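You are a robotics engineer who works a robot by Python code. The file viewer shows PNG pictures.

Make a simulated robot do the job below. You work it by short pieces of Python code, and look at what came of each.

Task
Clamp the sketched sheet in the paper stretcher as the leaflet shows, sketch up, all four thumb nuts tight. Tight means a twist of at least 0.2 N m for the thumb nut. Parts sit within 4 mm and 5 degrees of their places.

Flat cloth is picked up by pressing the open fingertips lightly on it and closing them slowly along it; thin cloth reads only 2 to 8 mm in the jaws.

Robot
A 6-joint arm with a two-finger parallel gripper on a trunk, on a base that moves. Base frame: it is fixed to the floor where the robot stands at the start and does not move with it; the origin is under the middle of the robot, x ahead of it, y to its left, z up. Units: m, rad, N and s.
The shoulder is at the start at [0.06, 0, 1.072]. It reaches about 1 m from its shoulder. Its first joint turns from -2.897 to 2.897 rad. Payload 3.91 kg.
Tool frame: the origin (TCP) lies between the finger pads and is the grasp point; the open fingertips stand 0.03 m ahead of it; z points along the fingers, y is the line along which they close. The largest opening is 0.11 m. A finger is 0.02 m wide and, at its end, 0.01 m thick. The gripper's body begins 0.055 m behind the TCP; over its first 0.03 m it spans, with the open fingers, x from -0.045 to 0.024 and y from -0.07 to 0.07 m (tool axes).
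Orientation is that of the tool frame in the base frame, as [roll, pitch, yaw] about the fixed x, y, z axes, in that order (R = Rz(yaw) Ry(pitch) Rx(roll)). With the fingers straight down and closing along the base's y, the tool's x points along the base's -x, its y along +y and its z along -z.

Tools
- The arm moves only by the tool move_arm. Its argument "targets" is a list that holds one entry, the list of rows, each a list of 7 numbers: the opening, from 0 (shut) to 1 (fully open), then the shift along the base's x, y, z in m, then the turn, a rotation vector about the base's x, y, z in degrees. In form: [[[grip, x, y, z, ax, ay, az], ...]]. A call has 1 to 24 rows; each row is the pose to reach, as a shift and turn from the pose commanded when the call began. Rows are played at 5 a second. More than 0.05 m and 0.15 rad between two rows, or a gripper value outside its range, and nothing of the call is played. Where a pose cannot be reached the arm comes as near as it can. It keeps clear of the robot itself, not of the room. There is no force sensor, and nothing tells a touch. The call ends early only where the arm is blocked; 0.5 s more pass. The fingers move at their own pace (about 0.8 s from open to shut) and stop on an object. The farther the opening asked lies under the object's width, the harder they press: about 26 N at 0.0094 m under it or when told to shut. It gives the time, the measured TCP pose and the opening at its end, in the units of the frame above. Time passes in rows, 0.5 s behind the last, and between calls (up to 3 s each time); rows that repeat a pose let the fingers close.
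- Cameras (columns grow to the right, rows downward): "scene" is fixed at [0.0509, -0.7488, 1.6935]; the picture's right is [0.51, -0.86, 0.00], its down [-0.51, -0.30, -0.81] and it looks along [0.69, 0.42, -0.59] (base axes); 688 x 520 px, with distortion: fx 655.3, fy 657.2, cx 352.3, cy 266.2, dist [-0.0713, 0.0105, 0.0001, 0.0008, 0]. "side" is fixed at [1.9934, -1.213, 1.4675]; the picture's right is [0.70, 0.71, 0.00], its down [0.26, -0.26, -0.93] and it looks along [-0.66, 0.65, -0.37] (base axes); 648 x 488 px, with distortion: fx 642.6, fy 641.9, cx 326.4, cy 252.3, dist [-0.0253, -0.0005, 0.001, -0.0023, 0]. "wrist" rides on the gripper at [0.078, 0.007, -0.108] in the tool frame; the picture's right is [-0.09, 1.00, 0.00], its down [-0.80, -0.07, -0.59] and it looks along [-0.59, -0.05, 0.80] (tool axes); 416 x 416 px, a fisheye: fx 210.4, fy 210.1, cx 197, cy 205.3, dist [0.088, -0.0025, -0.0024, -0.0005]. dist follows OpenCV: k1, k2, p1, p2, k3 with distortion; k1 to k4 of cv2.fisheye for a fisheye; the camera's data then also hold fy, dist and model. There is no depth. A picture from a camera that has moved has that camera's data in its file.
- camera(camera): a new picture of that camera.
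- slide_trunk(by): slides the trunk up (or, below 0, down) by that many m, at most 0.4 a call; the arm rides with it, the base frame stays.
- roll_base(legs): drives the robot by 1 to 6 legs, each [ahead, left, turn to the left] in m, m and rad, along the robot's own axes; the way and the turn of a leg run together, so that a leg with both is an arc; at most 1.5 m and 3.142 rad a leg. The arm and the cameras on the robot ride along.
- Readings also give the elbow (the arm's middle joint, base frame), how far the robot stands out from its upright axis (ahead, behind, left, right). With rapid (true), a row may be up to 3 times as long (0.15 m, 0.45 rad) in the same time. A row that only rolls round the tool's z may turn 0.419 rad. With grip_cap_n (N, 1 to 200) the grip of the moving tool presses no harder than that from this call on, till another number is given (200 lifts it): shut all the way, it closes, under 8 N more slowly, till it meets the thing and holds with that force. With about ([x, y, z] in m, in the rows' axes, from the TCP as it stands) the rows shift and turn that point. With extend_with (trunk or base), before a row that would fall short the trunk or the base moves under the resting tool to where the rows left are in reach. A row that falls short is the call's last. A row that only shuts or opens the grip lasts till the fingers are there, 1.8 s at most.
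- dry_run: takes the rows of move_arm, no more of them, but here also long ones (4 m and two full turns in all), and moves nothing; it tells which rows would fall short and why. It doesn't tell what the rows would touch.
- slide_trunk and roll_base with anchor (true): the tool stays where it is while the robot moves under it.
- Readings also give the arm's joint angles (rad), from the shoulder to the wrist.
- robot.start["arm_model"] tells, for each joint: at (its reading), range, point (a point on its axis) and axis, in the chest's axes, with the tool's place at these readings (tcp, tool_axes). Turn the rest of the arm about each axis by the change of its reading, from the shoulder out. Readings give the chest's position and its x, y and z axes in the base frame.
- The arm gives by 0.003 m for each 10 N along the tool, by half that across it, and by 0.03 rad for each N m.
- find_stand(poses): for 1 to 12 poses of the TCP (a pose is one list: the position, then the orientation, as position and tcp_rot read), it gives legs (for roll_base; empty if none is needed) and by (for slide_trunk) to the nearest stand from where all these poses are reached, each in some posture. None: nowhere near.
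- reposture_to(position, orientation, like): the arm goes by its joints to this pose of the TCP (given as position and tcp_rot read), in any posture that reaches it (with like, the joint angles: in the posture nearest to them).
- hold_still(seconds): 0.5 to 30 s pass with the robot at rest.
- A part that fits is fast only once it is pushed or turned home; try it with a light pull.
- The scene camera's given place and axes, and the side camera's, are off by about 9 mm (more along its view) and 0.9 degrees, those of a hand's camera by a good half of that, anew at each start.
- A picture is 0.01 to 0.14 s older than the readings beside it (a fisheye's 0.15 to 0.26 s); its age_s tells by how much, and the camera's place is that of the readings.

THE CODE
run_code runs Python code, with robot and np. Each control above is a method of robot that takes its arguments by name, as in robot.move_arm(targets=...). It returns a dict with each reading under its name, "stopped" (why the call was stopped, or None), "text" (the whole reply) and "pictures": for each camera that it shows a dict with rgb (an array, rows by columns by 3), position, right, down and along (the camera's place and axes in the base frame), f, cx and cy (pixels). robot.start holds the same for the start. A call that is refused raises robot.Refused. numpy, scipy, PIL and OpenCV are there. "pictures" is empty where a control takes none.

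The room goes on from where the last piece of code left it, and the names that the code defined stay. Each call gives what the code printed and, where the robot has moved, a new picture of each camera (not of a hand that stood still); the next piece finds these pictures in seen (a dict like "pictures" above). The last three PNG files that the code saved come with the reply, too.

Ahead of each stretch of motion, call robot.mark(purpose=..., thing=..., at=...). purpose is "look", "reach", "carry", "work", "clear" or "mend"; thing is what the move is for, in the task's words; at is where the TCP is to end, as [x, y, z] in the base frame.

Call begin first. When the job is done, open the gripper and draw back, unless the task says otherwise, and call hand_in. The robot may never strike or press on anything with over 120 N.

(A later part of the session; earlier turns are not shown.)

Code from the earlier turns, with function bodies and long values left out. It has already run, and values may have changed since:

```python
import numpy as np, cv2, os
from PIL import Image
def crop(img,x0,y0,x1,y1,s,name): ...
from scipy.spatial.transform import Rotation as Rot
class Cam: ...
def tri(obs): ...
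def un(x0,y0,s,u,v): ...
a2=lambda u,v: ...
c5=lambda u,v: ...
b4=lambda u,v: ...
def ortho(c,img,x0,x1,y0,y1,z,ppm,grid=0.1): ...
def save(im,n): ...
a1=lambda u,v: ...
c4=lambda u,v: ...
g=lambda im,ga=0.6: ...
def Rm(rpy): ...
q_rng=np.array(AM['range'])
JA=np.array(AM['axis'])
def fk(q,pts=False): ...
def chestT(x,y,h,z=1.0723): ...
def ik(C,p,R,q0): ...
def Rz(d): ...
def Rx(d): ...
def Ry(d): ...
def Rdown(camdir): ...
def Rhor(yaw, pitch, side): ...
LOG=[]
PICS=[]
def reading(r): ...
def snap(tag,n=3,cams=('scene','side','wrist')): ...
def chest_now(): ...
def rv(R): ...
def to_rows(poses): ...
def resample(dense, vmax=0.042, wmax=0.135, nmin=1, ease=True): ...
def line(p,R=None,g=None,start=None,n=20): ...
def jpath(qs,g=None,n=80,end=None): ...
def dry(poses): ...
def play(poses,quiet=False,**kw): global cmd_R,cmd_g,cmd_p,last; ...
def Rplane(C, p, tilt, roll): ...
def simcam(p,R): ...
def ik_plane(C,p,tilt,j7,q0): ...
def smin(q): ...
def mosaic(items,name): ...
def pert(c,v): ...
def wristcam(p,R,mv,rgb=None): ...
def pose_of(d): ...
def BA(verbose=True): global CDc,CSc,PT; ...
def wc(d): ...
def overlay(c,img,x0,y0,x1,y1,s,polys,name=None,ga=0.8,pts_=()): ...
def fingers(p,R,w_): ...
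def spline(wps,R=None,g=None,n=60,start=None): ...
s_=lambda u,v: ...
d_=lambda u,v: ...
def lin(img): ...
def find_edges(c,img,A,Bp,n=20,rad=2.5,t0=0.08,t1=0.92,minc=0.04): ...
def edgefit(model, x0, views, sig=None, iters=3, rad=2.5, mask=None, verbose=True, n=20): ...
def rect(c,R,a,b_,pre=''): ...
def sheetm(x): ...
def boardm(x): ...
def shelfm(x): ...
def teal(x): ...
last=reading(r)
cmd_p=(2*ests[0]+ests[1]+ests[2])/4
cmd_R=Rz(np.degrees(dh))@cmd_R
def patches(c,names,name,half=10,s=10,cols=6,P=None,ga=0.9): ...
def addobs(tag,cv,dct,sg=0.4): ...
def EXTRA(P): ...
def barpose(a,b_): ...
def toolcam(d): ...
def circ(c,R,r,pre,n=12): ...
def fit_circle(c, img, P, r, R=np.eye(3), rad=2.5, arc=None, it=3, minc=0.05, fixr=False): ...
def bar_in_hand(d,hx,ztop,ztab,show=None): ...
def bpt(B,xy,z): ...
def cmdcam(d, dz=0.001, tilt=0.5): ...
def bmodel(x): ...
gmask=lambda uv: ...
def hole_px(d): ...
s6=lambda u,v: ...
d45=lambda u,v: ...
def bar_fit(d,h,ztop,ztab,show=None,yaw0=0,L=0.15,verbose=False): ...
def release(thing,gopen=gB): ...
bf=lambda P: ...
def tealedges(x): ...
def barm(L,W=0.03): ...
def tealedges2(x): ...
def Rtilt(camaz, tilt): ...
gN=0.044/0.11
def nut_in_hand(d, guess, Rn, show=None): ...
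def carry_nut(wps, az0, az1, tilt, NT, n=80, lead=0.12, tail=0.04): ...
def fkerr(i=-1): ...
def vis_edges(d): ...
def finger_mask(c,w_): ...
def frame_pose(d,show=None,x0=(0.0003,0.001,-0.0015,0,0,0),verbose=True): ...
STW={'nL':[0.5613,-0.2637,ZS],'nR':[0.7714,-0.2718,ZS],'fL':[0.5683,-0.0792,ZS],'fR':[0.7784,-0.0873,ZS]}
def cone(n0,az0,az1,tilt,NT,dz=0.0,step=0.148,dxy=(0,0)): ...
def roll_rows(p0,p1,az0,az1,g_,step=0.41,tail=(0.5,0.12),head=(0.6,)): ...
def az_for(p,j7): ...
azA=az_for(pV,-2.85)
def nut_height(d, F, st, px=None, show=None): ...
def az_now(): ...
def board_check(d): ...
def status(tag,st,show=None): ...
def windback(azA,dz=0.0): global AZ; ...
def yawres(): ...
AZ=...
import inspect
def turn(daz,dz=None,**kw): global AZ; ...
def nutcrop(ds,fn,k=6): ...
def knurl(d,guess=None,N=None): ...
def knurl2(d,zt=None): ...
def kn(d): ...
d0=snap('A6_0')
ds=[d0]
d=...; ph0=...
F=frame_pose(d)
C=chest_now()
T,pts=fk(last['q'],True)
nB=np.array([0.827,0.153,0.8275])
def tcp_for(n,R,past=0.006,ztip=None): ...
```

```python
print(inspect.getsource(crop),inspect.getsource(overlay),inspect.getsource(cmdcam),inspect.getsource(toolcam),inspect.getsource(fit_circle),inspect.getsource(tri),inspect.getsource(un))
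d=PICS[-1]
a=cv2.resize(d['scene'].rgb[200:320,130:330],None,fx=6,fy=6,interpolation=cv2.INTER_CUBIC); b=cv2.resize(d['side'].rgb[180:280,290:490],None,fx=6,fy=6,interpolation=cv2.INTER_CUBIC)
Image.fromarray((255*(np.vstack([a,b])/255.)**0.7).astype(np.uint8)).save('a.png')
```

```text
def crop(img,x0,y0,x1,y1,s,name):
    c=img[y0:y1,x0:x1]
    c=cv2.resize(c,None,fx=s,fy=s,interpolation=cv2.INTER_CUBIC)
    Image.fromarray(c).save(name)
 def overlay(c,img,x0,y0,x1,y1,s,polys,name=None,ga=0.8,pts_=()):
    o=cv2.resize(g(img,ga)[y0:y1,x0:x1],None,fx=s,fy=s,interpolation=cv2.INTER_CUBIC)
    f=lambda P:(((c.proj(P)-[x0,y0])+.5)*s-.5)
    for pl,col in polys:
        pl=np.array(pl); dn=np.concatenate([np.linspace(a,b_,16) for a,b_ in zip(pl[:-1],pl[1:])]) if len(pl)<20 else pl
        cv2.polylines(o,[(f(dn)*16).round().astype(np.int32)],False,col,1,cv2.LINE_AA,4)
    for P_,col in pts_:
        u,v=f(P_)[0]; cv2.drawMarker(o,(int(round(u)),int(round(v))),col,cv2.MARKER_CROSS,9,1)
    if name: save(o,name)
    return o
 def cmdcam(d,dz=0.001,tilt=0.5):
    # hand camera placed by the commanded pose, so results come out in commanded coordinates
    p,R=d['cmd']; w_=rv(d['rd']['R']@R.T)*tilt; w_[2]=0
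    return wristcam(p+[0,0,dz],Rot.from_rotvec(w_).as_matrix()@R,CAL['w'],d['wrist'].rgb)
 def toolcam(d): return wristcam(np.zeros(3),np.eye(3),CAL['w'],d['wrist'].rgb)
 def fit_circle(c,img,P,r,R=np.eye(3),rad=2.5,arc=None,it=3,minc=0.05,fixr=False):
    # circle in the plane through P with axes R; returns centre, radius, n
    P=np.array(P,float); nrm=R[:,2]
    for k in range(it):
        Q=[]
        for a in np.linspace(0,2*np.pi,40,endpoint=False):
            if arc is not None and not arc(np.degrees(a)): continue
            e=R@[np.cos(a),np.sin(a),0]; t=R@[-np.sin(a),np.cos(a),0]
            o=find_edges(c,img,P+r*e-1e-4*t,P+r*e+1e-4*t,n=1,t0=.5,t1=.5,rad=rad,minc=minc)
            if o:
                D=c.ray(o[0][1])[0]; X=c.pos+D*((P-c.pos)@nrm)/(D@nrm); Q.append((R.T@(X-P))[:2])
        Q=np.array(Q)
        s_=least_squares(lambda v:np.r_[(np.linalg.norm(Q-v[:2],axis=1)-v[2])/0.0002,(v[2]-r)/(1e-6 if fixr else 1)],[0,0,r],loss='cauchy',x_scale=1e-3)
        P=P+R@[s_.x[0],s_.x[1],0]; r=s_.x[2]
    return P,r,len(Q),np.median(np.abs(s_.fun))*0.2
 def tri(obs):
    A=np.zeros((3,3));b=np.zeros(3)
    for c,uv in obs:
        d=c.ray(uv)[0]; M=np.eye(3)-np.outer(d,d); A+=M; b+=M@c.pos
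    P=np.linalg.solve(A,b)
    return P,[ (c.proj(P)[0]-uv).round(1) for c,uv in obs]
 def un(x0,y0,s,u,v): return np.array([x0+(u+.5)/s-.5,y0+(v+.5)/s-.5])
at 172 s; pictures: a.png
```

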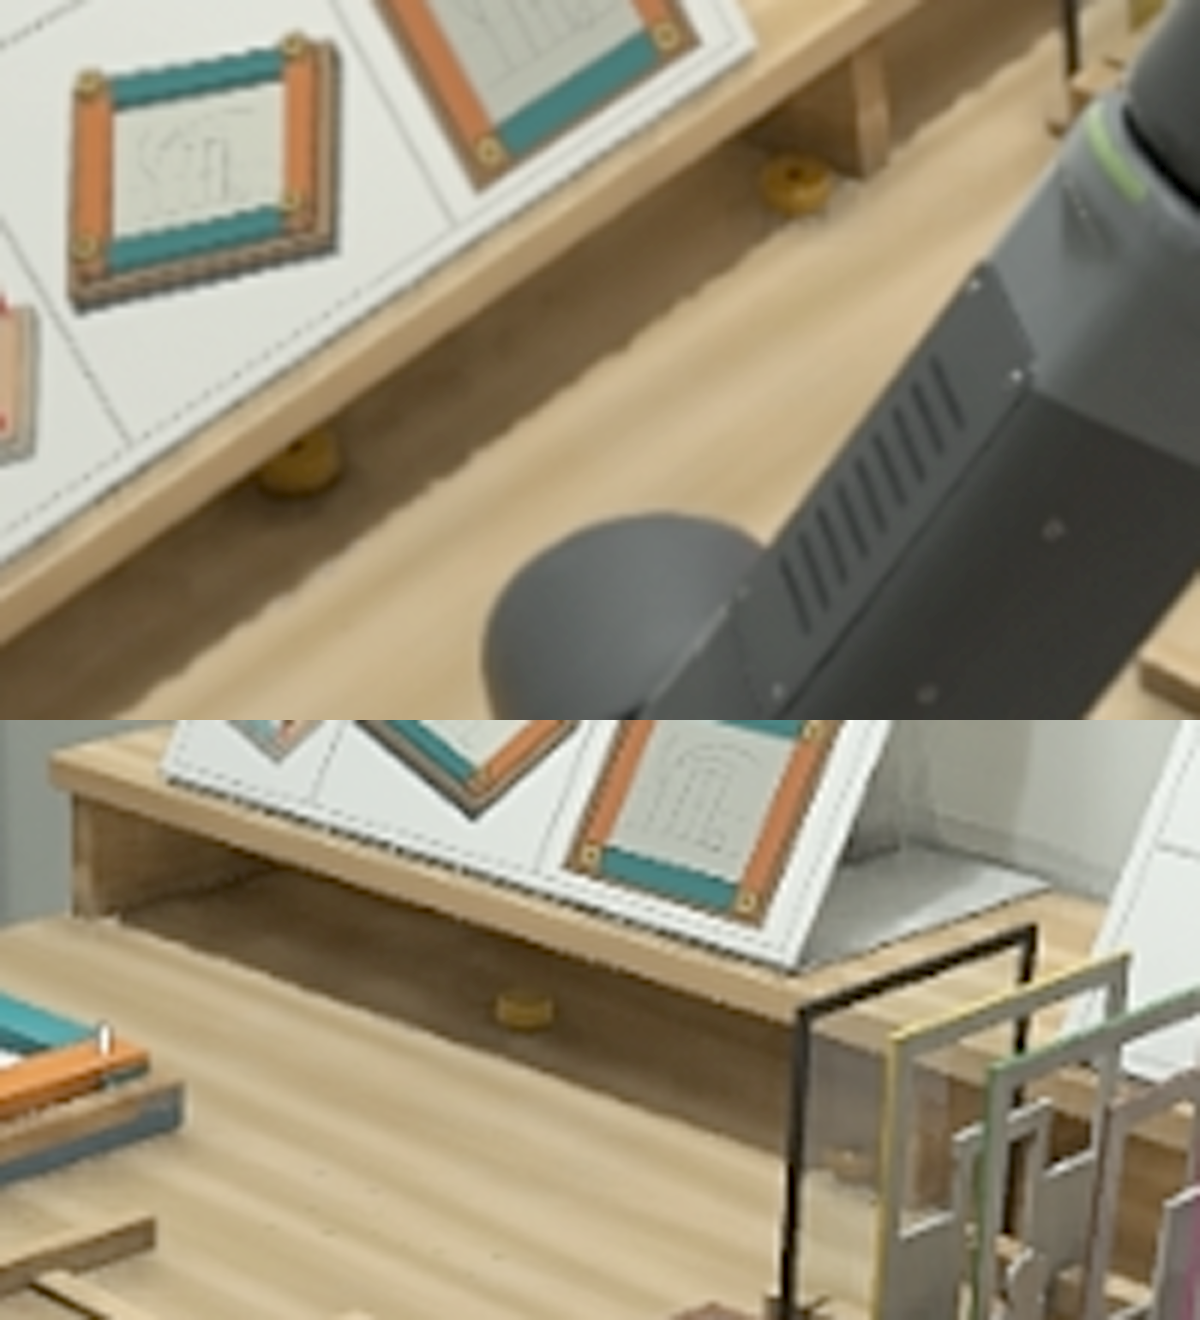

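```python
for p,R,l in LOG:
    if p[2]<0.86: print(l['t'],p.round(4),((l['p']-p)*1e3).round(1),l['g'],R[:,2].round(2),R[:,0].round(2))
print([(x['tag']) for x in PICS])
# triangulate B and C
d=PICS[-1]
sB=un(130,200,6,298,446); dB=un(290,180,6,524,1001-720)
print(tri([(CSc,sB),(CDc,dB)]))
def onz(c,uv,z): D=c.ray(uv)[0]; return c.pos+D*(z-c.pos[2])/D[2]
print(onz(CSc,sB,0.8345),onz(CDc,dB,0.8345),onz(CSc,un(130,200,6,796,174),0.8345))
def links(q):
    T,pts=fk(q,True); C=chest_now(); P=pts@C[:3,:3].T+C[:3,3]; T=C@T
    a5=None
    q2=np.array(q,float); q2[4]+=np.pi; _,p2=fk(q2,True); fe=(P[5]+(p2[5]@C[:3,:3].T+C[:3,3]))/2
    return T,P,fe
for az in (82,86,90):
    R=Rtilt(az,-65); p=tcp_for(nB,R); q,e=ik(C,p,R,[0,1.0,0,1.2,0,-0.35,2.7]); T,P,fe=links(q); print(az,q.round(2),'J6',P[5].round(3),'forearm end',fe.round(3),'elbow',P[3].round(3))
for k in ('fL','fR'):
  for az in (80,90,95,100,105,110,115):
    R=Rtilt(az,-65); p=tcp_for(np.r_[STW[k][:2],0],R,ztip=0.8684+0.0106); q,e=ik(C,p,R,[0,1.0,0,1.2,0.3,-0.35,2.7]); T,P,fe=links(q); print(k,az,q.round(2),'%.4f %.3f'%(e,smin(q)),'J6',P[5].round(3),'forearm end',fe.round(3))
```

```text
13.0 [ 0.9474 -0.3825  0.8395] [0.1 2.1 0.5] 0.0132 [0.08 1.   0.  ] [ 1.   -0.08  0.  ]
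15.2 [ 0.9514 -0.3356  0.8378] [-0.6  0.8  0.2] 0.0002 [0.08 1.   0.  ] [ 1.   -0.08  0.  ]
31.4 [0.7216 0.0356 0.8525] [ 0.6 -1.7  1.3] 0.029 [ 0.  0. -1.] [ 1.   -0.03  0.  ]
36.7 [ 0.694  -0.0215  0.8488] [ 1.1 -2.2  1.1] 0.0286 [ 0.  0. -1.] [ 1.   -0.04  0.  ]
50.1 [ 1.5    -0.2526  0.8492] [ 3.1 -1.3  1.1] 0.029 [ 0.  0. -1.] [1.   0.09 0.  ]
64.4 [ 0.9841 -0.098   0.8486] [ 0.8 -0.3  3.1] 0.029 [ 0.  0. -1.] [0.99 0.11 0.  ]
78.7 [ 0.9901 -0.0203  0.8484] [ 1.1 -1.8  0.4] 0.0291 [ 0.  0. -1.] [ 1. -0.  0.]
93.4 [0.9221 0.0427 0.8499] [ 0.8 -0.1  1.3] 0.0251 [ 0.01  0.17 -0.98] [-0.03 -0.98 -0.17]
['start', 'stand1', 'L1', 'pre_sheet', 'grip_sheet', 'sheet_lift', 'sheet_hover', 'sheet_down', 'sheet_rel', 'V1', 'V2', 'teal1_grip', 'teal1_hover', 'teal1_grip2', 'teal1_lift2', 'teal1_hover2', 'teal1_in', 'teal1_down', 'teal2_hover', 'teal2_grip', 'teal2_hover2', 'teal2_in', 'teal2_down', 'or2_hover', 'or2_grip', 'or2_hover2', 'or2_in', 'or2_down', 'or2_down2', 'or1_hover', 'or1_grip', 'or1_hover2', 'or1_in', 'or1_down', 'nutA_hover', 'nutA_grip', 'nutA_over', 'nutA_on', 'nutA_t1', 'nutA_t2', 'nutA_back', 'A_g', 'A_s1', 'A_s2', 'A_s3', 'A_b2', 'A_t0', 'A_t1', 'A_wb3', 'A3_0', 'A3_1', 'A3_2', 'A3_3', 'A_wb4', 'A4_0', 'A4_1', 'A4_2', 'A4_3', 'A4_4', 'A4_5', 'A4_6', 'A4_7', 'A_wb5', 'A5_0', 'A5_1', 'A5_2', 'A5_3', 'A6_o', 'A6_0', 'A6_1', 'A6_2', 'A6_3']
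(array([0.82657599, 0.15375176, 0.83260215]), [array([0.1, 0.2]), array([ 0.1, -0.2])])
[0.82540652 0.15254057 0.8345    ] [0.8307043  0.14842127 0.8345    ] [1.06109555 0.1069439  0.8345    ]
82 [-0.23  1.24  0.    1.19  0.7  -0.5   2.66] J6 [ 0.798 -0.052  0.929] forearm end [ 0.743 -0.031  0.956] elbow [ 0.784 -0.225  1.261]
86 [-0.21  1.24  0.    1.22  0.52 -0.5   2.79] J6 [ 0.813 -0.053  0.929] forearm end [ 0.752 -0.04   0.949] elbow [ 0.788 -0.224  1.261]
90 [-0.2   1.24  0.    1.25  0.34 -0.51  2.92] J6 [ 0.827 -0.054  0.929] forearm end [ 0.763 -0.048  0.942] elbow [ 0.795 -0.222  1.259]
fL 80 [-0.84  1.03  0.    1.48  1.38 -0.89  2.45] 0.0000 -0.106 J6 [ 0.532 -0.283  0.978] forearm end [ 0.486 -0.257  1.016]
fL 90 [-0.83  1.01  0.    1.57  1.13 -0.81  2.59] 0.0000 -0.094 J6 [ 0.568 -0.286  0.978] forearm end [ 0.513 -0.272  1.009]
fL 95 [-0.82  1.01  0.    1.62  0.99 -0.79  2.67] 0.0000 -0.090 J6 [ 0.586 -0.285  0.978] forearm end [ 0.527 -0.278  1.005]
fL 100 [-0.8   1.01  0.    1.66  0.84 -0.78  2.76] 0.0000 -0.089 J6 [ 0.604 -0.283  0.978] forearm end [ 0.543 -0.284  1.   ]
fL 105 [-0.78  1.01  0.    1.7   0.67 -0.78  2.85] 0.0000 -0.091 J6 [ 0.622 -0.279  0.978] forearm end [ 0.56  -0.288  0.995]
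fL 110 [-0.76  1.01  0.    1.74  0.51 -0.79  2.94] 0.0000 -0.095 J6 [ 0.639 -0.274  0.978] forearm end [ 0.577 -0.29   0.99 ]
fL 115 [-0.73  1.01  0.    1.77  0.36 -0.8   3.  ] 0.0023 -0.100 J6 [ 0.654 -0.267  0.979] forearm end [ 0.594 -0.291  0.987]
fR 80 [-0.52  0.99  0.    1.88  0.79 -0.93  2.93] 0.0000 -0.099 J6 [ 0.742 -0.291  0.978] forearm end [ 0.681 -0.274  0.991]
fR 90 [-0.47  0.99  0.    1.95  0.54 -0.95  3.  ] 0.0086 -0.102 J6 [ 0.773 -0.292  0.982] forearm end [ 0.708 -0.287  0.989]
fR 95 [-0.45  0.98  0.    1.97  0.43 -0.94  3.  ] 0.0176 -0.104 J6 [ 0.785 -0.289  0.985] forearm end [ 0.72 -0.29  0.99]
fR 100 [-0.42  0.98  0.    1.99  0.32 -0.96  3.  ] 0.0260 -0.108 J6 [ 0.798 -0.287  0.987] forearm end [ 0.733 -0.293  0.99 ]
fR 105 [-0.38  0.99  0.    2.02  0.19 -0.99  3.  ] 0.0331 -0.113 J6 [ 0.813 -0.286  0.986] forearm end [ 0.749 -0.297  0.987]
fR 110 [-0.32  1.01  0.    2.05  0.04 -1.04  3.  ] 0.0382 -0.120 J6 [ 0.832 -0.285  0.981] forearm end [ 0.77  -0.303  0.981]
fR 115 [-0.25  1.04  0.    2.07 -0.14 -1.11  3.  ] 0.0404 -0.125 J6 [ 0.855 -0.285  0.973] forearm end [ 0.794 -0.309  0.973]
at 172 s; pictures: none, as the robot has not moved
```

```python
E=np.array([np.r_[l['t'],(l['p']-p)*1e3,rv(l['R']@R.T)*1e3] for p,R,l in LOG])
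for a,b in ((0,25),(25,50),(50,90),(90,130),(130,180)):
    m=(E[:,0]>a)&(E[:,0]<=b); print(a,b,m.sum(),np.median(E[m,1:],0).round(1),E[m,1:].std(0).round(1))
nB=np.array([0.8266,0.1535,0.8275])
RB=Rtilt(86,-65); pB=tcp_for(nB,RB,past=0.006)
pPre=pB+np.array([-0.005,-0.072,0.022])
qPre,e=ik(C,pPre,RB,[0,1.0,0,1.2,0.4,-0.35,2.7]); print(pB,pPre,qPre.round(3),e)
for up in (0.05,0.09):
    q0,e=ik(C,cmd_p+[0.0,0.0,up],cmd_R,last['q']); print('up',up,q0.round(2))
    for t in np.linspace(0,1,11):
        T,P,fe=links(q0+(qPre-q0)*t); print('%.1f'%t,'tip',(T[:3,3]+0.03*T[:3,2]).round(3),'dir',T[:3,2].round(2),'cam',(T[:3,3]+T[:3,:3]@[0.09,0,-0.1]).round(3),'smin %.3f'%smin(q0+(qPre-q0)*t))
```

```text
0 25 7 [-0.7  0.5  0.9 -4.6  0.4 -1. ] [1.  0.8 0.5 2.9 1.9 2.3]
25 50 10 [ 1.  -1.7  1.   0.6 -1.  -2.8] [0.9 0.9 0.8 1.4 1.5 1.6]
50 90 18 [ 1.1 -1.1  1.4  0.7  1.4 -2.8] [0.7 0.8 1.2 3.7 2.1 1.6]
90 130 15 [ 0.3 -1.3  1.3 -0.6 -0.9 -5.2] [0.7 0.9 1.1 2.8 3.2 1.8]
130 180 25 [ 0.4 -1.6  1.1 -1.2 -1.7 -4. ] [0.6 0.6 0.7 2.9 3.3 3.7]
[0.82512191 0.13236238 0.84224163] [0.82012191 0.06036238 0.86424163] [-0.256  1.129  0.     1.479  0.482 -0.639  2.881] 9.427883728206182e-12
up 0.05 [-0.88  0.69  0.    1.67  0.    0.78  2.8 ]
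0.0 tip [ 0.561 -0.262  0.908] dir [-0.  0. -1.] cam [ 0.477 -0.23   1.038] smin 0.124
0.1 tip [ 0.554 -0.225  0.892] dir [-0.1   0.06 -0.99] cam [ 0.488 -0.193  1.032] smin 0.104
0.2 tip [ 0.554 -0.185  0.879] dir [-0.19  0.14 -0.97] cam [ 0.506 -0.156  1.026] smin 0.083
0.3 tip [ 0.56  -0.143  0.868] dir [-0.26  0.24 -0.94] cam [ 0.529 -0.12   1.021] smin 0.060
0.4 tip [ 0.574 -0.1    0.86 ] dir [-0.29  0.35 -0.89] cam [ 0.558 -0.087  1.017] smin 0.037
0.5 tip [ 0.597 -0.058  0.854] dir [-0.3   0.46 -0.83] cam [ 0.592 -0.058  1.012] smin 0.015
0.6 tip [ 0.628 -0.018  0.851] dir [-0.28  0.58 -0.76] cam [ 0.632 -0.033  1.008] smin -0.007
0.7 tip [0.666 0.018 0.849] dir [-0.23  0.69 -0.69] cam [ 0.675 -0.013  1.004] smin -0.027
0.8 tip [0.713 0.049 0.849] dir [-0.16  0.78 -0.61] cam [0.721 0.001 0.999] smin -0.047
0.9 tip [0.765 0.072 0.85 ] dir [-0.06  0.85 -0.52] cam [0.768 0.008 0.994] smin -0.065
1.0 tip [0.822 0.087 0.852] dir [ 0.06  0.9  -0.42] cam [0.816 0.008 0.988] smin -0.083
up 0.09 [-0.88  0.62  0.    1.64  0.    0.88  2.8 ]
0.0 tip [ 0.561 -0.262  0.948] dir [-0.  0. -1.] cam [ 0.477 -0.23   1.078] smin 0.134
0.1 tip [ 0.553 -0.225  0.928] dir [-0.11  0.06 -0.99] cam [ 0.487 -0.192  1.068] smin 0.115
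0.2 tip [ 0.551 -0.184  0.911] dir [-0.2   0.14 -0.97] cam [ 0.503 -0.155  1.059] smin 0.094
0.3 tip [ 0.556 -0.142  0.897] dir [-0.26  0.23 -0.94] cam [ 0.526 -0.118  1.05 ] smin 0.070
0.4 tip [ 0.57  -0.098  0.885] dir [-0.3   0.34 -0.89] cam [ 0.554 -0.085  1.041] smin 0.046
0.5 tip [ 0.592 -0.056  0.875] dir [-0.32  0.46 -0.83] cam [ 0.589 -0.055  1.033] smin 0.023
0.6 tip [ 0.623 -0.015  0.867] dir [-0.3   0.57 -0.76] cam [ 0.629 -0.029  1.024] smin -0.001
0.7 tip [0.663 0.021 0.861] dir [-0.24  0.68 -0.69] cam [ 0.672 -0.01   1.016] smin -0.023
0.8 tip [0.71  0.051 0.857] dir [-0.16  0.78 -0.61] cam [0.719 0.003 1.007] smin -0.044
0.9 tip [0.764 0.074 0.853] dir [-0.06  0.85 -0.52] cam [0.768 0.009 0.998] smin -0.064
1.0 tip [0.822 0.087 0.852] dir [ 0.06  0.9  -0.42] cam [0.816 0.008 0.988] smin -0.083
at 172 s; pictures: none, as the robot has not moved
```

```python
def show_path(q0,q1,n=9):
    for t in np.linspace(0,1,n):
        q=q0+(q1-q0)*t; T,P,fe=links(q); print('%.2f'%t,'tip',(T[:3,3]+0.03*T[:3,2]).round(3),'dir',T[:3,2].round(2),'cam',(T[:3,3]+T[:3,:3]@[0.09,0,-0.1]).round(3),'smin %.3f'%smin(q))
pM=np.array([0.665,-0.165,0.975]); qM,RM=ik_plane(C,pM,25,2.80,last['q']); print(qM.round(2),RM.round(2))
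show_path(qM,qPre)
qU,e=ik(C,cmd_p+[0,0,0.034],cmd_R,last['q'])
qU2,e=ik(C,cmd_p+[0.008,0.008,0.062],cmd_R,last['q'])
sv=(cmd_p.copy(),cmd_R.copy())
cmd_p=cmd_p+[0,0,0.034]
dense=jpath([qU,qU2,qM],g=gN,end=(pM,RM)); cmd_p=sv[0]
rows=[(cmd_p.copy(),cmd_R,gN),(cmd_p+[0,0,0.012],cmd_R,gN),(cmd_p+[0,0,0.034],cmd_R,gN)]+resample(dense)
for p,R,g_ in rows: print((p+0.03*R[:,2]).round(3),R[:,2].round(2))
r=robot.dry_run(targets=[to_rows(rows)]); print(r['text'][:600])
```

```text
[-0.58  0.57  0.    1.84  0.    0.3   2.8 ] [[-0.74  0.64 -0.22]
 [ 0.54  0.76  0.36]
 [ 0.4   0.14 -0.91]]
0.00 tip [ 0.658 -0.154  0.948] dir [-0.22  0.36 -0.91] cam [ 0.621 -0.152  1.101] smin 0.045
0.12 tip [ 0.657 -0.117  0.936] dir [-0.26  0.43 -0.86] cam [ 0.632 -0.12   1.092] smin 0.029
0.25 tip [ 0.662 -0.08   0.924] dir [-0.27  0.51 -0.81] cam [ 0.648 -0.091  1.082] smin 0.012
0.38 tip [ 0.673 -0.043  0.913] dir [-0.27  0.59 -0.76] cam [ 0.668 -0.064  1.07 ] smin -0.005
0.50 tip [ 0.691 -0.008  0.901] dir [-0.24  0.67 -0.7 ] cam [ 0.693 -0.041  1.056] smin -0.022
0.62 tip [0.716 0.023 0.889] dir [-0.19  0.75 -0.63] cam [ 0.72  -0.021  1.041] smin -0.038
0.75 tip [0.746 0.05  0.877] dir [-0.12  0.82 -0.56] cam [ 0.751 -0.006  1.025] smin -0.054
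0.88 tip [0.782 0.072 0.865] dir [-0.04  0.87 -0.49] cam [0.783 0.003 1.007] smin -0.069
1.00 tip [0.822 0.087 0.852] dir [ 0.06  0.9  -0.42] cam [0.816 0.008 0.988] smin -0.083
[ 0.561 -0.262  0.858] [ 0.  0. -1.]
[ 0.561 -0.262  0.87 ] [ 0.  0. -1.]
[ 0.561 -0.262  0.892] [ 0.  0. -1.]
[ 0.566 -0.258  0.912] [ 0. -0. -1.]
[ 0.585 -0.234  0.939] [-0.04  0.04 -1.  ]
[ 0.612 -0.207  0.949] [-0.09  0.11 -0.99]
[ 0.633 -0.183  0.949] [-0.15  0.2  -0.97]
[ 0.65  -0.163  0.948] [-0.2   0.31 -0.93]
[ 0.658 -0.154  0.948] [-0.22  0.36 -0.91]
every row is in reach
at 172 s; pictures: scene, wrist, side
```

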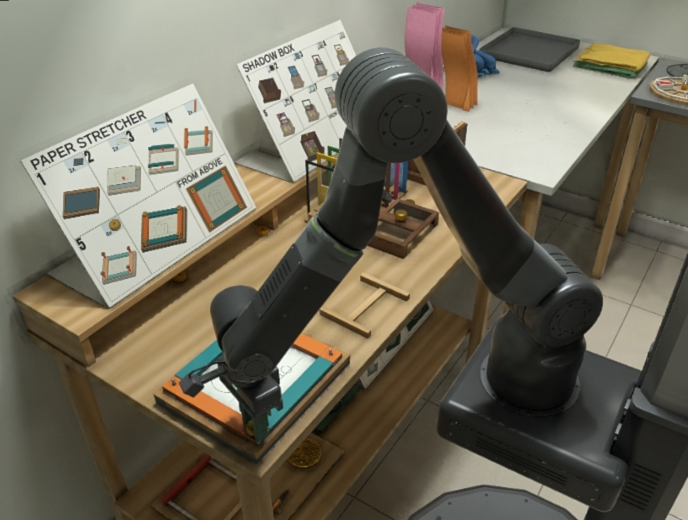

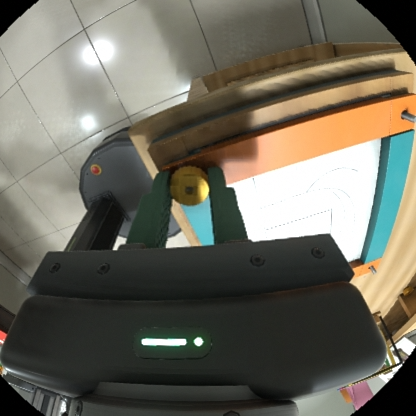

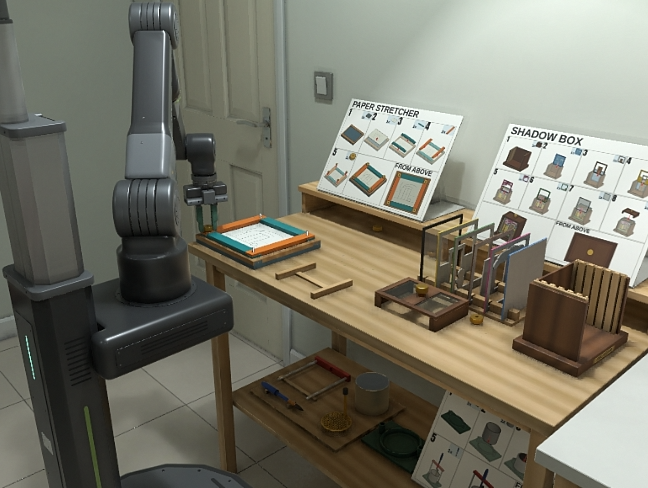

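```python
OFFP=np.array([0.0004,-0.0014,0.0011]); OFFR=Rot.from_rotvec([-0.001,-0.001,-0.004]).as_matrix()
def repost(p,R,like):
    global cmd_p,cmd_R,last
    r=robot.reposture_to(position=(p+OFFP).tolist(),orientation=Rot.from_matrix(OFFR@R).as_euler('xyz').tolist(),like=[float(v) for v in like])
    cmd_p,cmd_R=p.copy(),R.copy(); last=reading(r); LOG.append((cmd_p.copy(),cmd_R.copy(),last))
    print('t',last['t'],'cmd',cmd_p.round(4),'err mm',((last['p']-cmd_p)*1e3).round(1),'rot mrad',(rv(last['R']@cmd_R.T)*1e3).round(0),'g',last['g'],'q',last['q'],r['trunk travel left (down, up)'],r['stopped'])
    if r['stopped']: raise RuntimeError(r['text'])
    return r
robot.mark(purpose='clear',thing='thumb nut, near left stud',at=pM.tolist())
play(rows)
robot.mark(purpose='reach',thing='thumb nut under the shelf',at=pB.tolist())
r=repost(pPre,RB,qPre); print(r['text'])
d=snap('B_pre')
crop(g(d['wrist'].rgb,0.7),110,60,290,240,6,'a.png')
```

```text
t 175.1 cmd [ 0.665 -0.165  0.975] err mm [ 1.9 -0.8  0.8] rot mrad [-3.  4. -0.] g 0.0437 q [-0.574  0.565  0.     1.833  0.016  0.311  2.784] trunk [-0.487, 0.053] None ["joints allow a turn about the tool's z of: [0.175, -5.76]"]
t 177.1 cmd [0.8201 0.0604 0.8642] err mm [ 0.5 -1.8  0.8] rot mrad [-2. -3. -7.] g 0.0437 q [-0.26   1.122  0.     1.484  0.496 -0.641  2.869] [-0.487, 0.053] None
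time: 177.1
position: [0.8206, 0.0586, 0.865]
tcp_rot: [3.135, -1.133, 1.5]
grip_width: 0.0437
joint angles: [-0.26, 1.122, 0.0, 1.484, 0.496, -0.641, 2.869]
elbow: [0.7782, -0.2535, 1.3057]
trunk travel left (down, up): [-0.487, 0.053]
robot x, y, heading: [0.866, -0.6679, 1.557]
stands out: [0.758, 0.28, 0.28, 0.28]
chest position: [0.8672, -0.6665, 1.0716]
chest axes: [[0.0149, 0.9999, -0.0016], [-0.9999, 0.0149, -0.0004], [-0.0003, 0.0016, 1.0]]
at 177 s; pictures: scene, wrist, side, a.png
```

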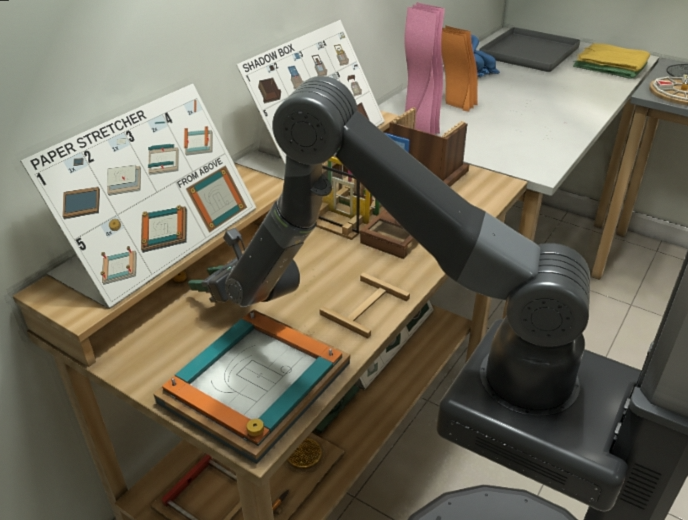

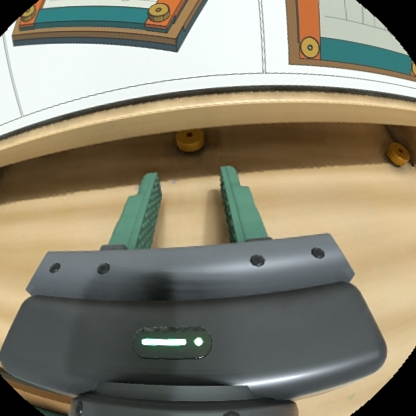

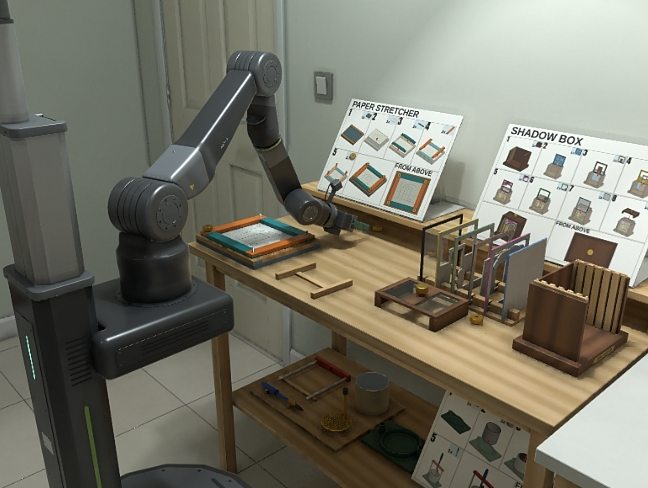

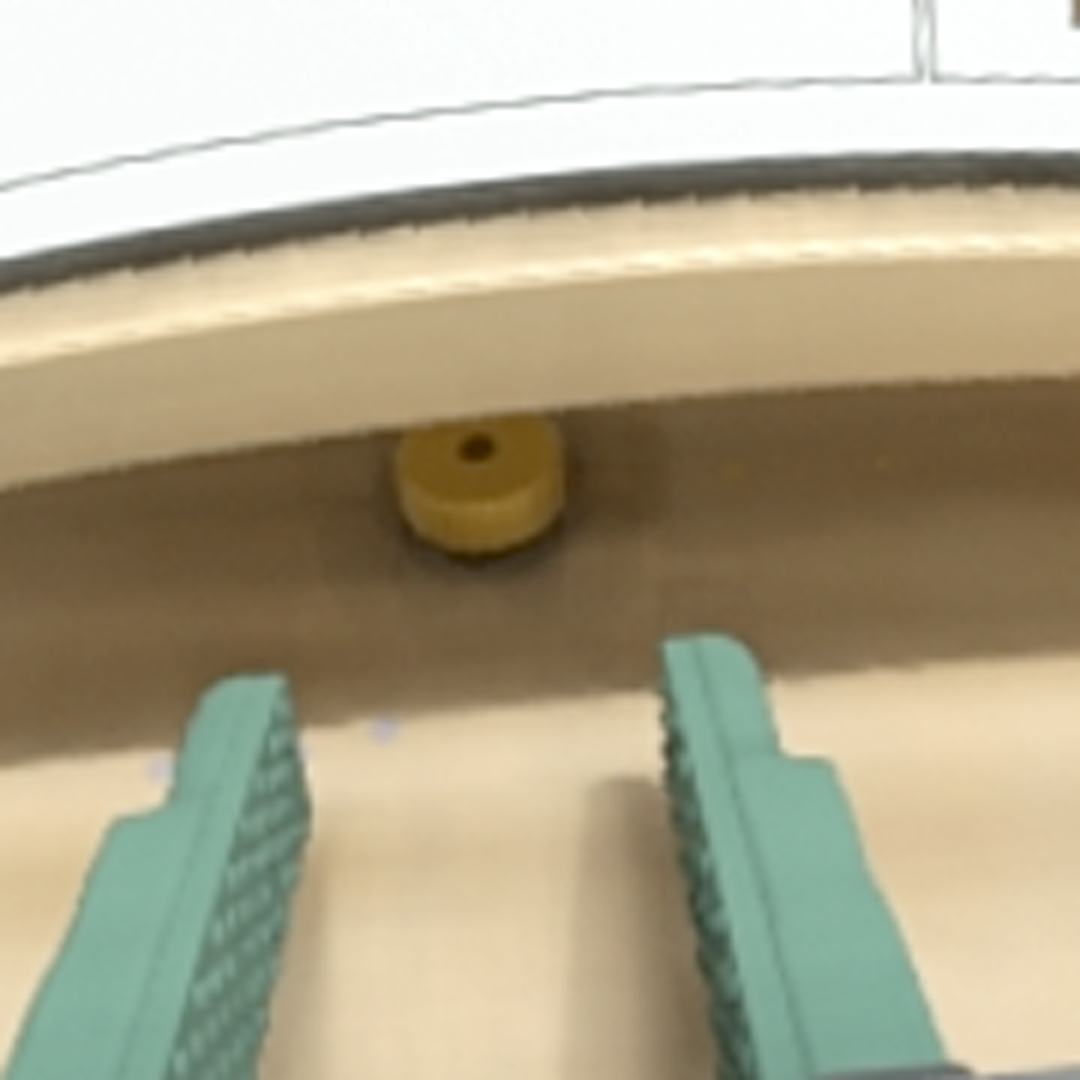

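```python
c=cmdcam(d,dz=0.0,tilt=0.5); print(c.pos)
uvB=un(110,60,6,476,447)
for z in (0.8315,0.8325,0.8335): print(z,onz(c,uvB,z).round(4))
print(tri([(c,uvB),(CSc,sB),(CDc,dB)]))
# shelf lower edge ray, top edge ray
lo=[un(110,60,6,u,v) for u,v in ((20,488),(300,440),(600,404),(1000,377))]
hi=[un(110,60,6,u,v) for u,v in ((20,370),(300,312),(600,276),(1000,254))]
print([onz(c,u,0.891).round(4) for u in lo]); print([onz(c,u,0.906).round(4) for u in hi])
PB=onz(c,uvB,0.8322)
pol=[(v,(255,0,0)) for v in circ(PB,np.eye(3),0.003,'h').values()]+[(v,(255,0,0)) for v in circ(PB,np.eye(3),0.013,'h',24).values()]+[(v,(0,255,0)) for v in circ(PB-[0,0,0.011],np.eye(3),0.01375,'h',24).values()]
overlay(c,c.rgb,160,115,220,165,16,pol,'a.png',ga=0.6)
crop(g(d['wrist'].rgb,0.6),346,100,416,200,10,'b.png')
crop(g(d['wrist'].rgb,0.9),0,0,416,110,3,'c.png')
```

```text
[ 0.82607423 -0.00328839  0.97726971]
0.8315 [0.8266 0.1593 0.8315]
0.8325 [0.8266 0.1582 0.8325]
0.8335 [0.8266 0.1571 0.8335]
(array([0.82653311, 0.1545753 , 0.8332006 ]), [array([0.2, 1.9]), array([-0.2, -0.1]), array([ 0.3, -0.4])])
[array([0.7781, 0.0989, 0.891 ]), array([0.8087, 0.0982, 0.891 ]), array([0.8395, 0.0969, 0.891 ]), array([0.8819, 0.095 , 0.891 ])]
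[array([0.7841, 0.0986, 0.906 ]), array([0.8118, 0.099 , 0.906 ]), array([0.8401, 0.0978, 0.906 ]), array([0.879 , 0.0961, 0.906 ])]
at 177 s; pictures: a.png, b.png, c.png
```

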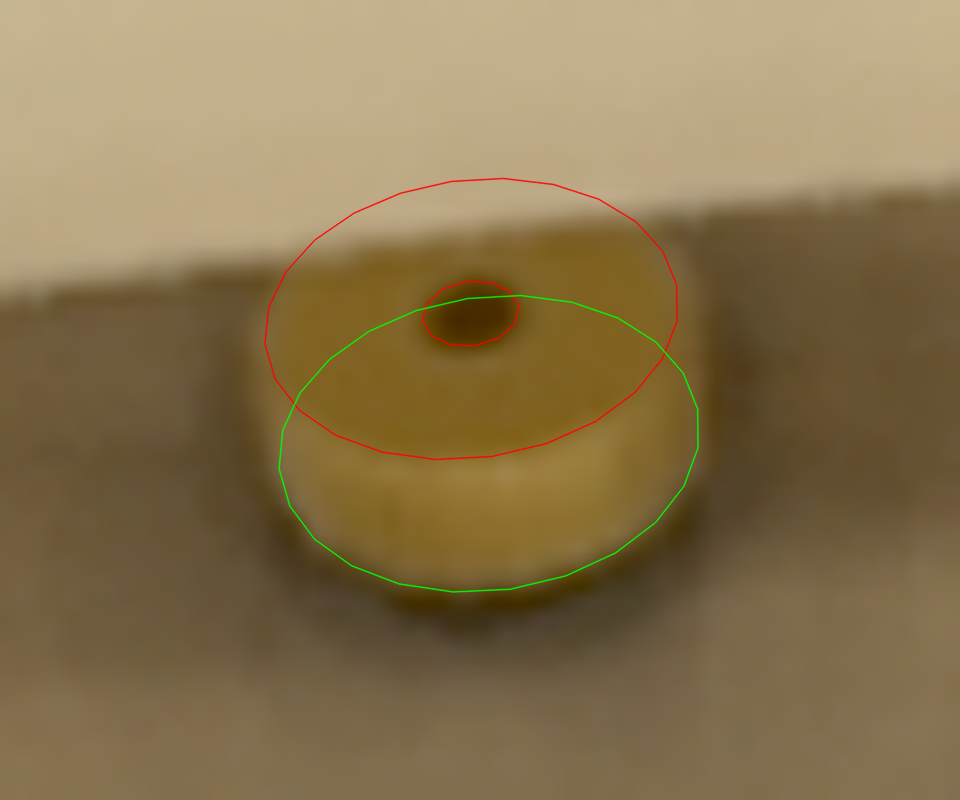

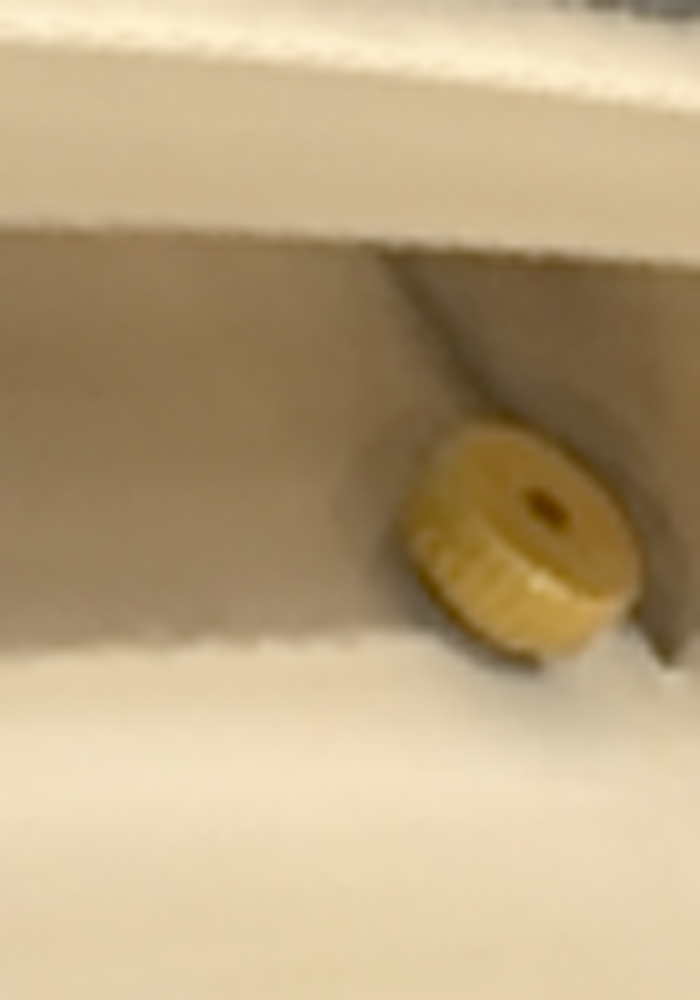

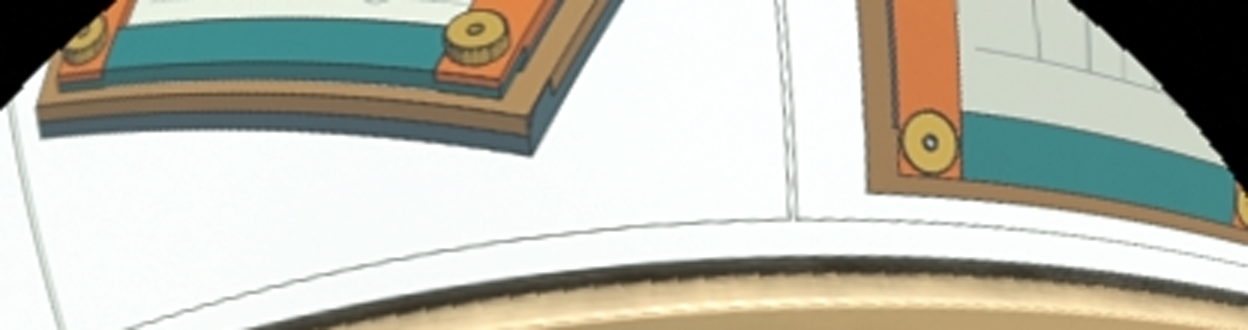

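```python
RB=Rtilt(87.5,-65); nB=np.array([0.8267,0.1565,0.8275])
pB=tcp_for(nB,RB,past=0.005,ztip=0.8291); print(pB,ik(C,pB,RB,qPre)[0].round(2))
robot.mark(purpose='reach',thing='thumb nut under the shelf',at=pB.tolist())
rows=resample(line(pB,RB,gN),vmax=0.022)
rows=rows[:-1]+[(pB+(rows[-2][0]-pB)*0.2,RB,gN),(pB,RB,gN),(pB,RB,0.0)]
play(rows)
d=snap('B_grip')
a=cv2.resize(d['scene'].rgb[215:335,140:300],None,fx=6,fy=6,interpolation=cv2.INTER_CUBIC); b=cv2.resize(d['side'].rgb[165:265,270:430],None,fx=6,fy=6,interpolation=cv2.INTER_CUBIC)
Image.fromarray((255*(np.vstack([a,b])/255.)**0.7).astype(np.uint8)).save('a.png')
```

```text
[0.82573212 0.13433189 0.84177855] [-0.21  1.24  0.    1.23  0.46 -0.49  2.83]
t 179.7 cmd [0.8257 0.1343 0.8418] err mm [ 2.3 -1.4  1.2] rot mrad [-2. -1. -2.] g 0.0246 q [-0.208  1.236  0.     1.232  0.471 -0.496  2.824] trunk [-0.487, 0.053] None ["joints allow a turn about the tool's z of: [0.175, -5.76]"]
at 180 s; pictures: scene, wrist, side, a.png
```

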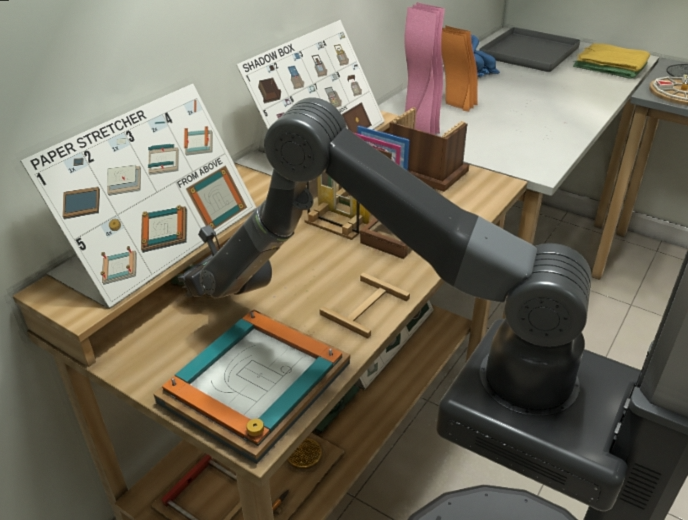

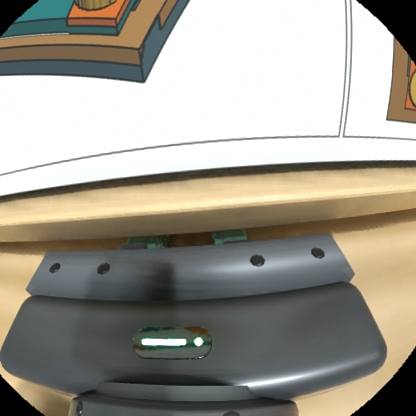

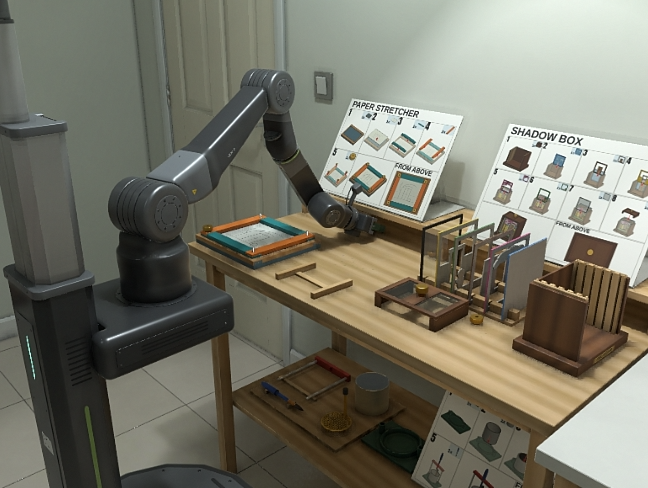

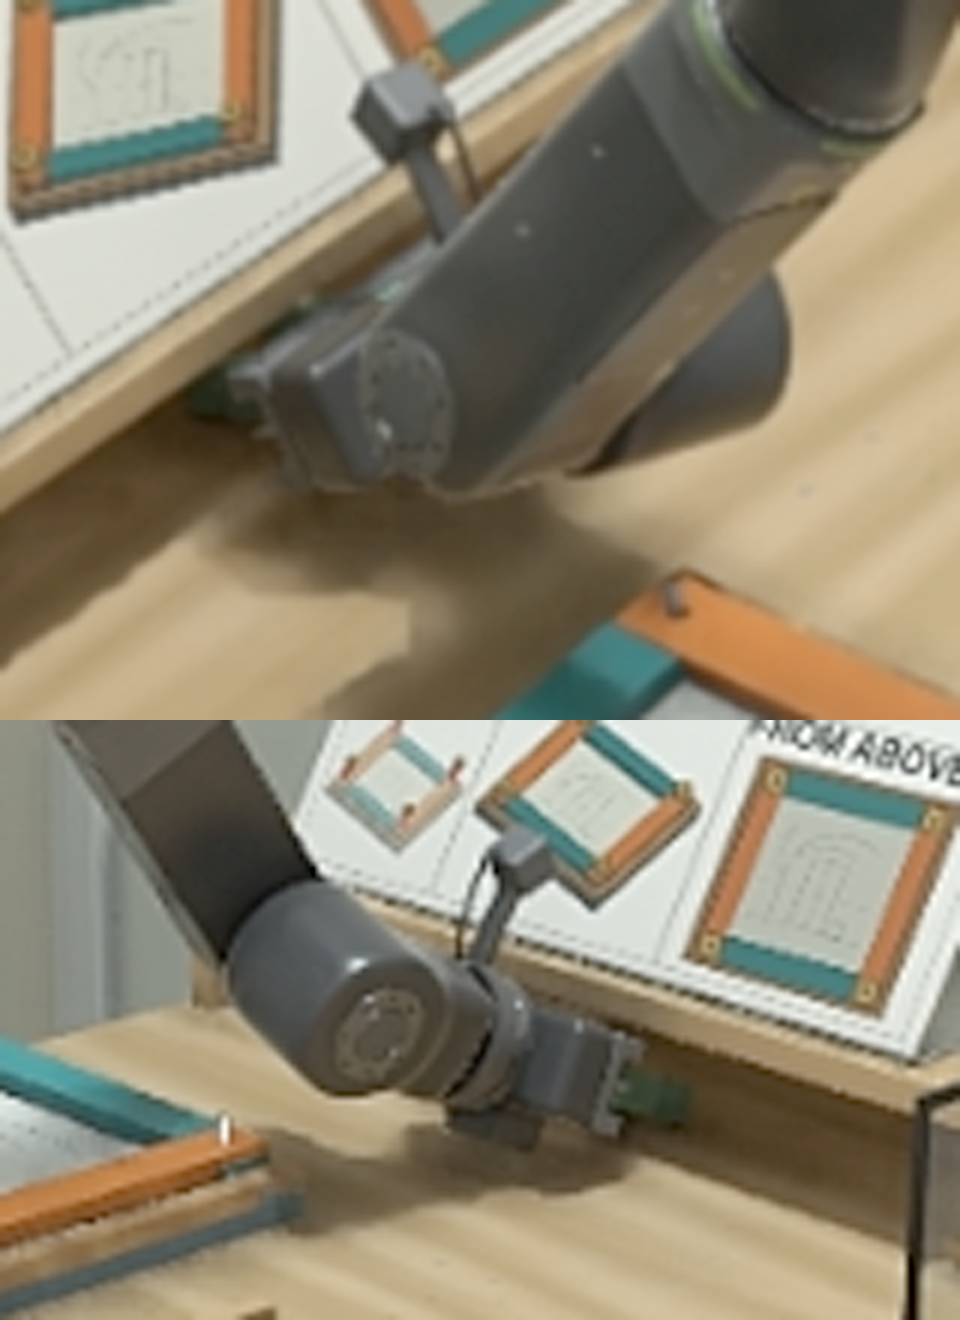

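```python
NT=RB.T@(np.array([0.8267,0.1565,0.8325])-pB); NT[1]=0; RnB=RB.T.copy(); pBpick=pB.copy(); print(NT)
azL=100.0; RL=Rtilt(azL,-65); hL=np.array([np.cos(np.radians(azL)),np.sin(np.radians(azL)),0])
sL=np.array([0.568,-0.078,0.8674])
nH=sL+0.017*hL+[0,0,0.014+0.010]
n0=cmd_p+cmd_R@NT
wps=[n0-0.03*RB[:,2]+[0,0,0.001],n0-0.075*RB[:,2]+[0,0,0.003],np.array([0.795,0.035,0.895]),np.array([0.70,-0.02,0.912]),np.array([0.60,-0.053,0.903]),nH]
dense=carry_nut(wps,87.5,azL,-65,NT,lead=0.22,tail=0.05)
rows=resample(dense,vmax=0.036)
rows=rows[:-1]+[(rows[-1][0]+(rows[-2][0]-rows[-1][0])*0.15,rows[-1][1],0.0),rows[-1]]
q=last['q']
for p,R,_ in rows:
    q,e=ik(C,p,R,q); T,P,fe=links(q); print((p+R@NT).round(3),q.round(2),'%.4f %.3f'%(e,smin(q)),'J6',P[5].round(3),'box',(p+R@[-0.045,0,-0.12]).round(3))
```

```text
[0.00096836 0.         0.02403156]
[0.826 0.142 0.84 ] [-0.21  1.21  0.    1.28  0.45 -0.52  2.85] 0.0000 -0.070 J6 [ 0.818 -0.066  0.934] box [ 0.82  -0.008  0.859]
[0.825 0.112 0.855] [-0.23  1.15  0.    1.39  0.44 -0.57  2.88] 0.0000 -0.076 J6 [ 0.817 -0.095  0.949] box [ 0.818 -0.037  0.874]
[0.823 0.083 0.87 ] [-0.25  1.1   0.    1.5   0.43 -0.62  2.9 ] 0.0000 -0.081 J6 [ 0.815 -0.125  0.964] box [ 0.816 -0.067  0.889]
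[0.811 0.056 0.885] [-0.28  1.04  0.    1.59  0.43 -0.65  2.92] 0.0000 -0.084 J6 [ 0.807 -0.152  0.979] box [ 0.808 -0.094  0.904]
[0.792 0.032 0.896] [-0.32  1.    0.    1.66  0.44 -0.68  2.93] 0.0000 -0.087 J6 [ 0.793 -0.176  0.99 ] box [ 0.792 -0.118  0.915]
[0.766 0.012 0.904] [-0.38  0.97  0.    1.71  0.48 -0.7   2.91] 0.0000 -0.087 J6 [ 0.773 -0.196  0.998] box [ 0.77  -0.138  0.923]
[ 0.737 -0.004  0.909] [-0.44  0.95  0.    1.73  0.53 -0.71  2.89] 0.0000 -0.086 J6 [ 0.749 -0.211  1.003] box [ 0.745 -0.153  0.928]
[ 0.706 -0.017  0.912] [-0.51  0.94  0.    1.73  0.59 -0.72  2.86] 0.0000 -0.085 J6 [ 0.723 -0.225  1.006] box [ 0.718 -0.167  0.931]
[ 0.675 -0.03   0.911] [-0.57  0.94  0.    1.73  0.65 -0.72  2.83] 0.0000 -0.085 J6 [ 0.697 -0.237  1.006] box [ 0.69  -0.179  0.931]
[ 0.644 -0.04   0.909] [-0.64  0.94  0.    1.71  0.7  -0.73  2.8 ] 0.0000 -0.084 J6 [ 0.671 -0.247  1.003] box [ 0.663 -0.189  0.928]
[ 0.612 -0.05   0.905] [-0.7   0.95  0.    1.68  0.76 -0.73  2.77] 0.0000 -0.084 J6 [ 0.644 -0.255  0.999] box [ 0.634 -0.198  0.924]
[ 0.58  -0.058  0.897] [-0.75  0.98  0.    1.65  0.81 -0.73  2.74] 0.0000 -0.084 J6 [ 0.617 -0.263  0.992] box [ 0.606 -0.206  0.917]
[ 0.567 -0.061  0.892] [-0.77  0.99  0.    1.62  0.84 -0.73  2.72] 0.0000 -0.085 J6 [ 0.604 -0.266  0.987] box [ 0.593 -0.208  0.912]
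[ 0.565 -0.061  0.891] [-0.78  0.99  0.    1.62  0.85 -0.73  2.71] 0.0000 -0.085 J6 [ 0.602 -0.266  0.986] box [ 0.591 -0.209  0.911]
at 180 s; pictures: none, as the robot has not moved
```

```python
azL=95.0; RL=Rtilt(azL,-65); hL=np.array([np.cos(np.radians(azL)),np.sin(np.radians(azL)),0])
nH=sL+0.017*hL+[0,0,0.014+0.010]; wps[-1]=nH
dense=carry_nut(wps,87.5,azL,-65,NT,lead=0.42,tail=0.05)
rows=resample(dense,vmax=0.036)
rows=rows[:-1]+[(rows[-1][0]+(rows[-2][0]-rows[-1][0])*0.12,rows[-1][1],0.0),rows[-1]]
robot.mark(purpose='carry',thing='thumb nut to the far left stud',at=(sL+[0,0,0.007]-RL@NT).tolist())
play(rows)
d=snap('B_over'); NTm=nut_in_hand(d,NT,RnB,show='b.png')
crop(g(d['wrist'].rgb,0.8),130,130,250,250,9,'a.png')
```

```text
t 183.1 cmd [ 0.5685 -0.0832  0.9007] err mm [ 1.  -1.9  0.4] rot mrad [ 1. -1. -2.] g 0.0246 q [-0.792  0.995  0.     1.581  1.012 -0.756  2.616] trunk [-0.487, 0.053] None ["joints allow a turn about the tool's z of: [0.349, -5.585]"]
nut top in tool [ 0.0012 -0.0002  0.0244] r 0.0032 40 px [188.85 182.74]
at 183 s; pictures: scene, wrist, side, b.png, a.png
```

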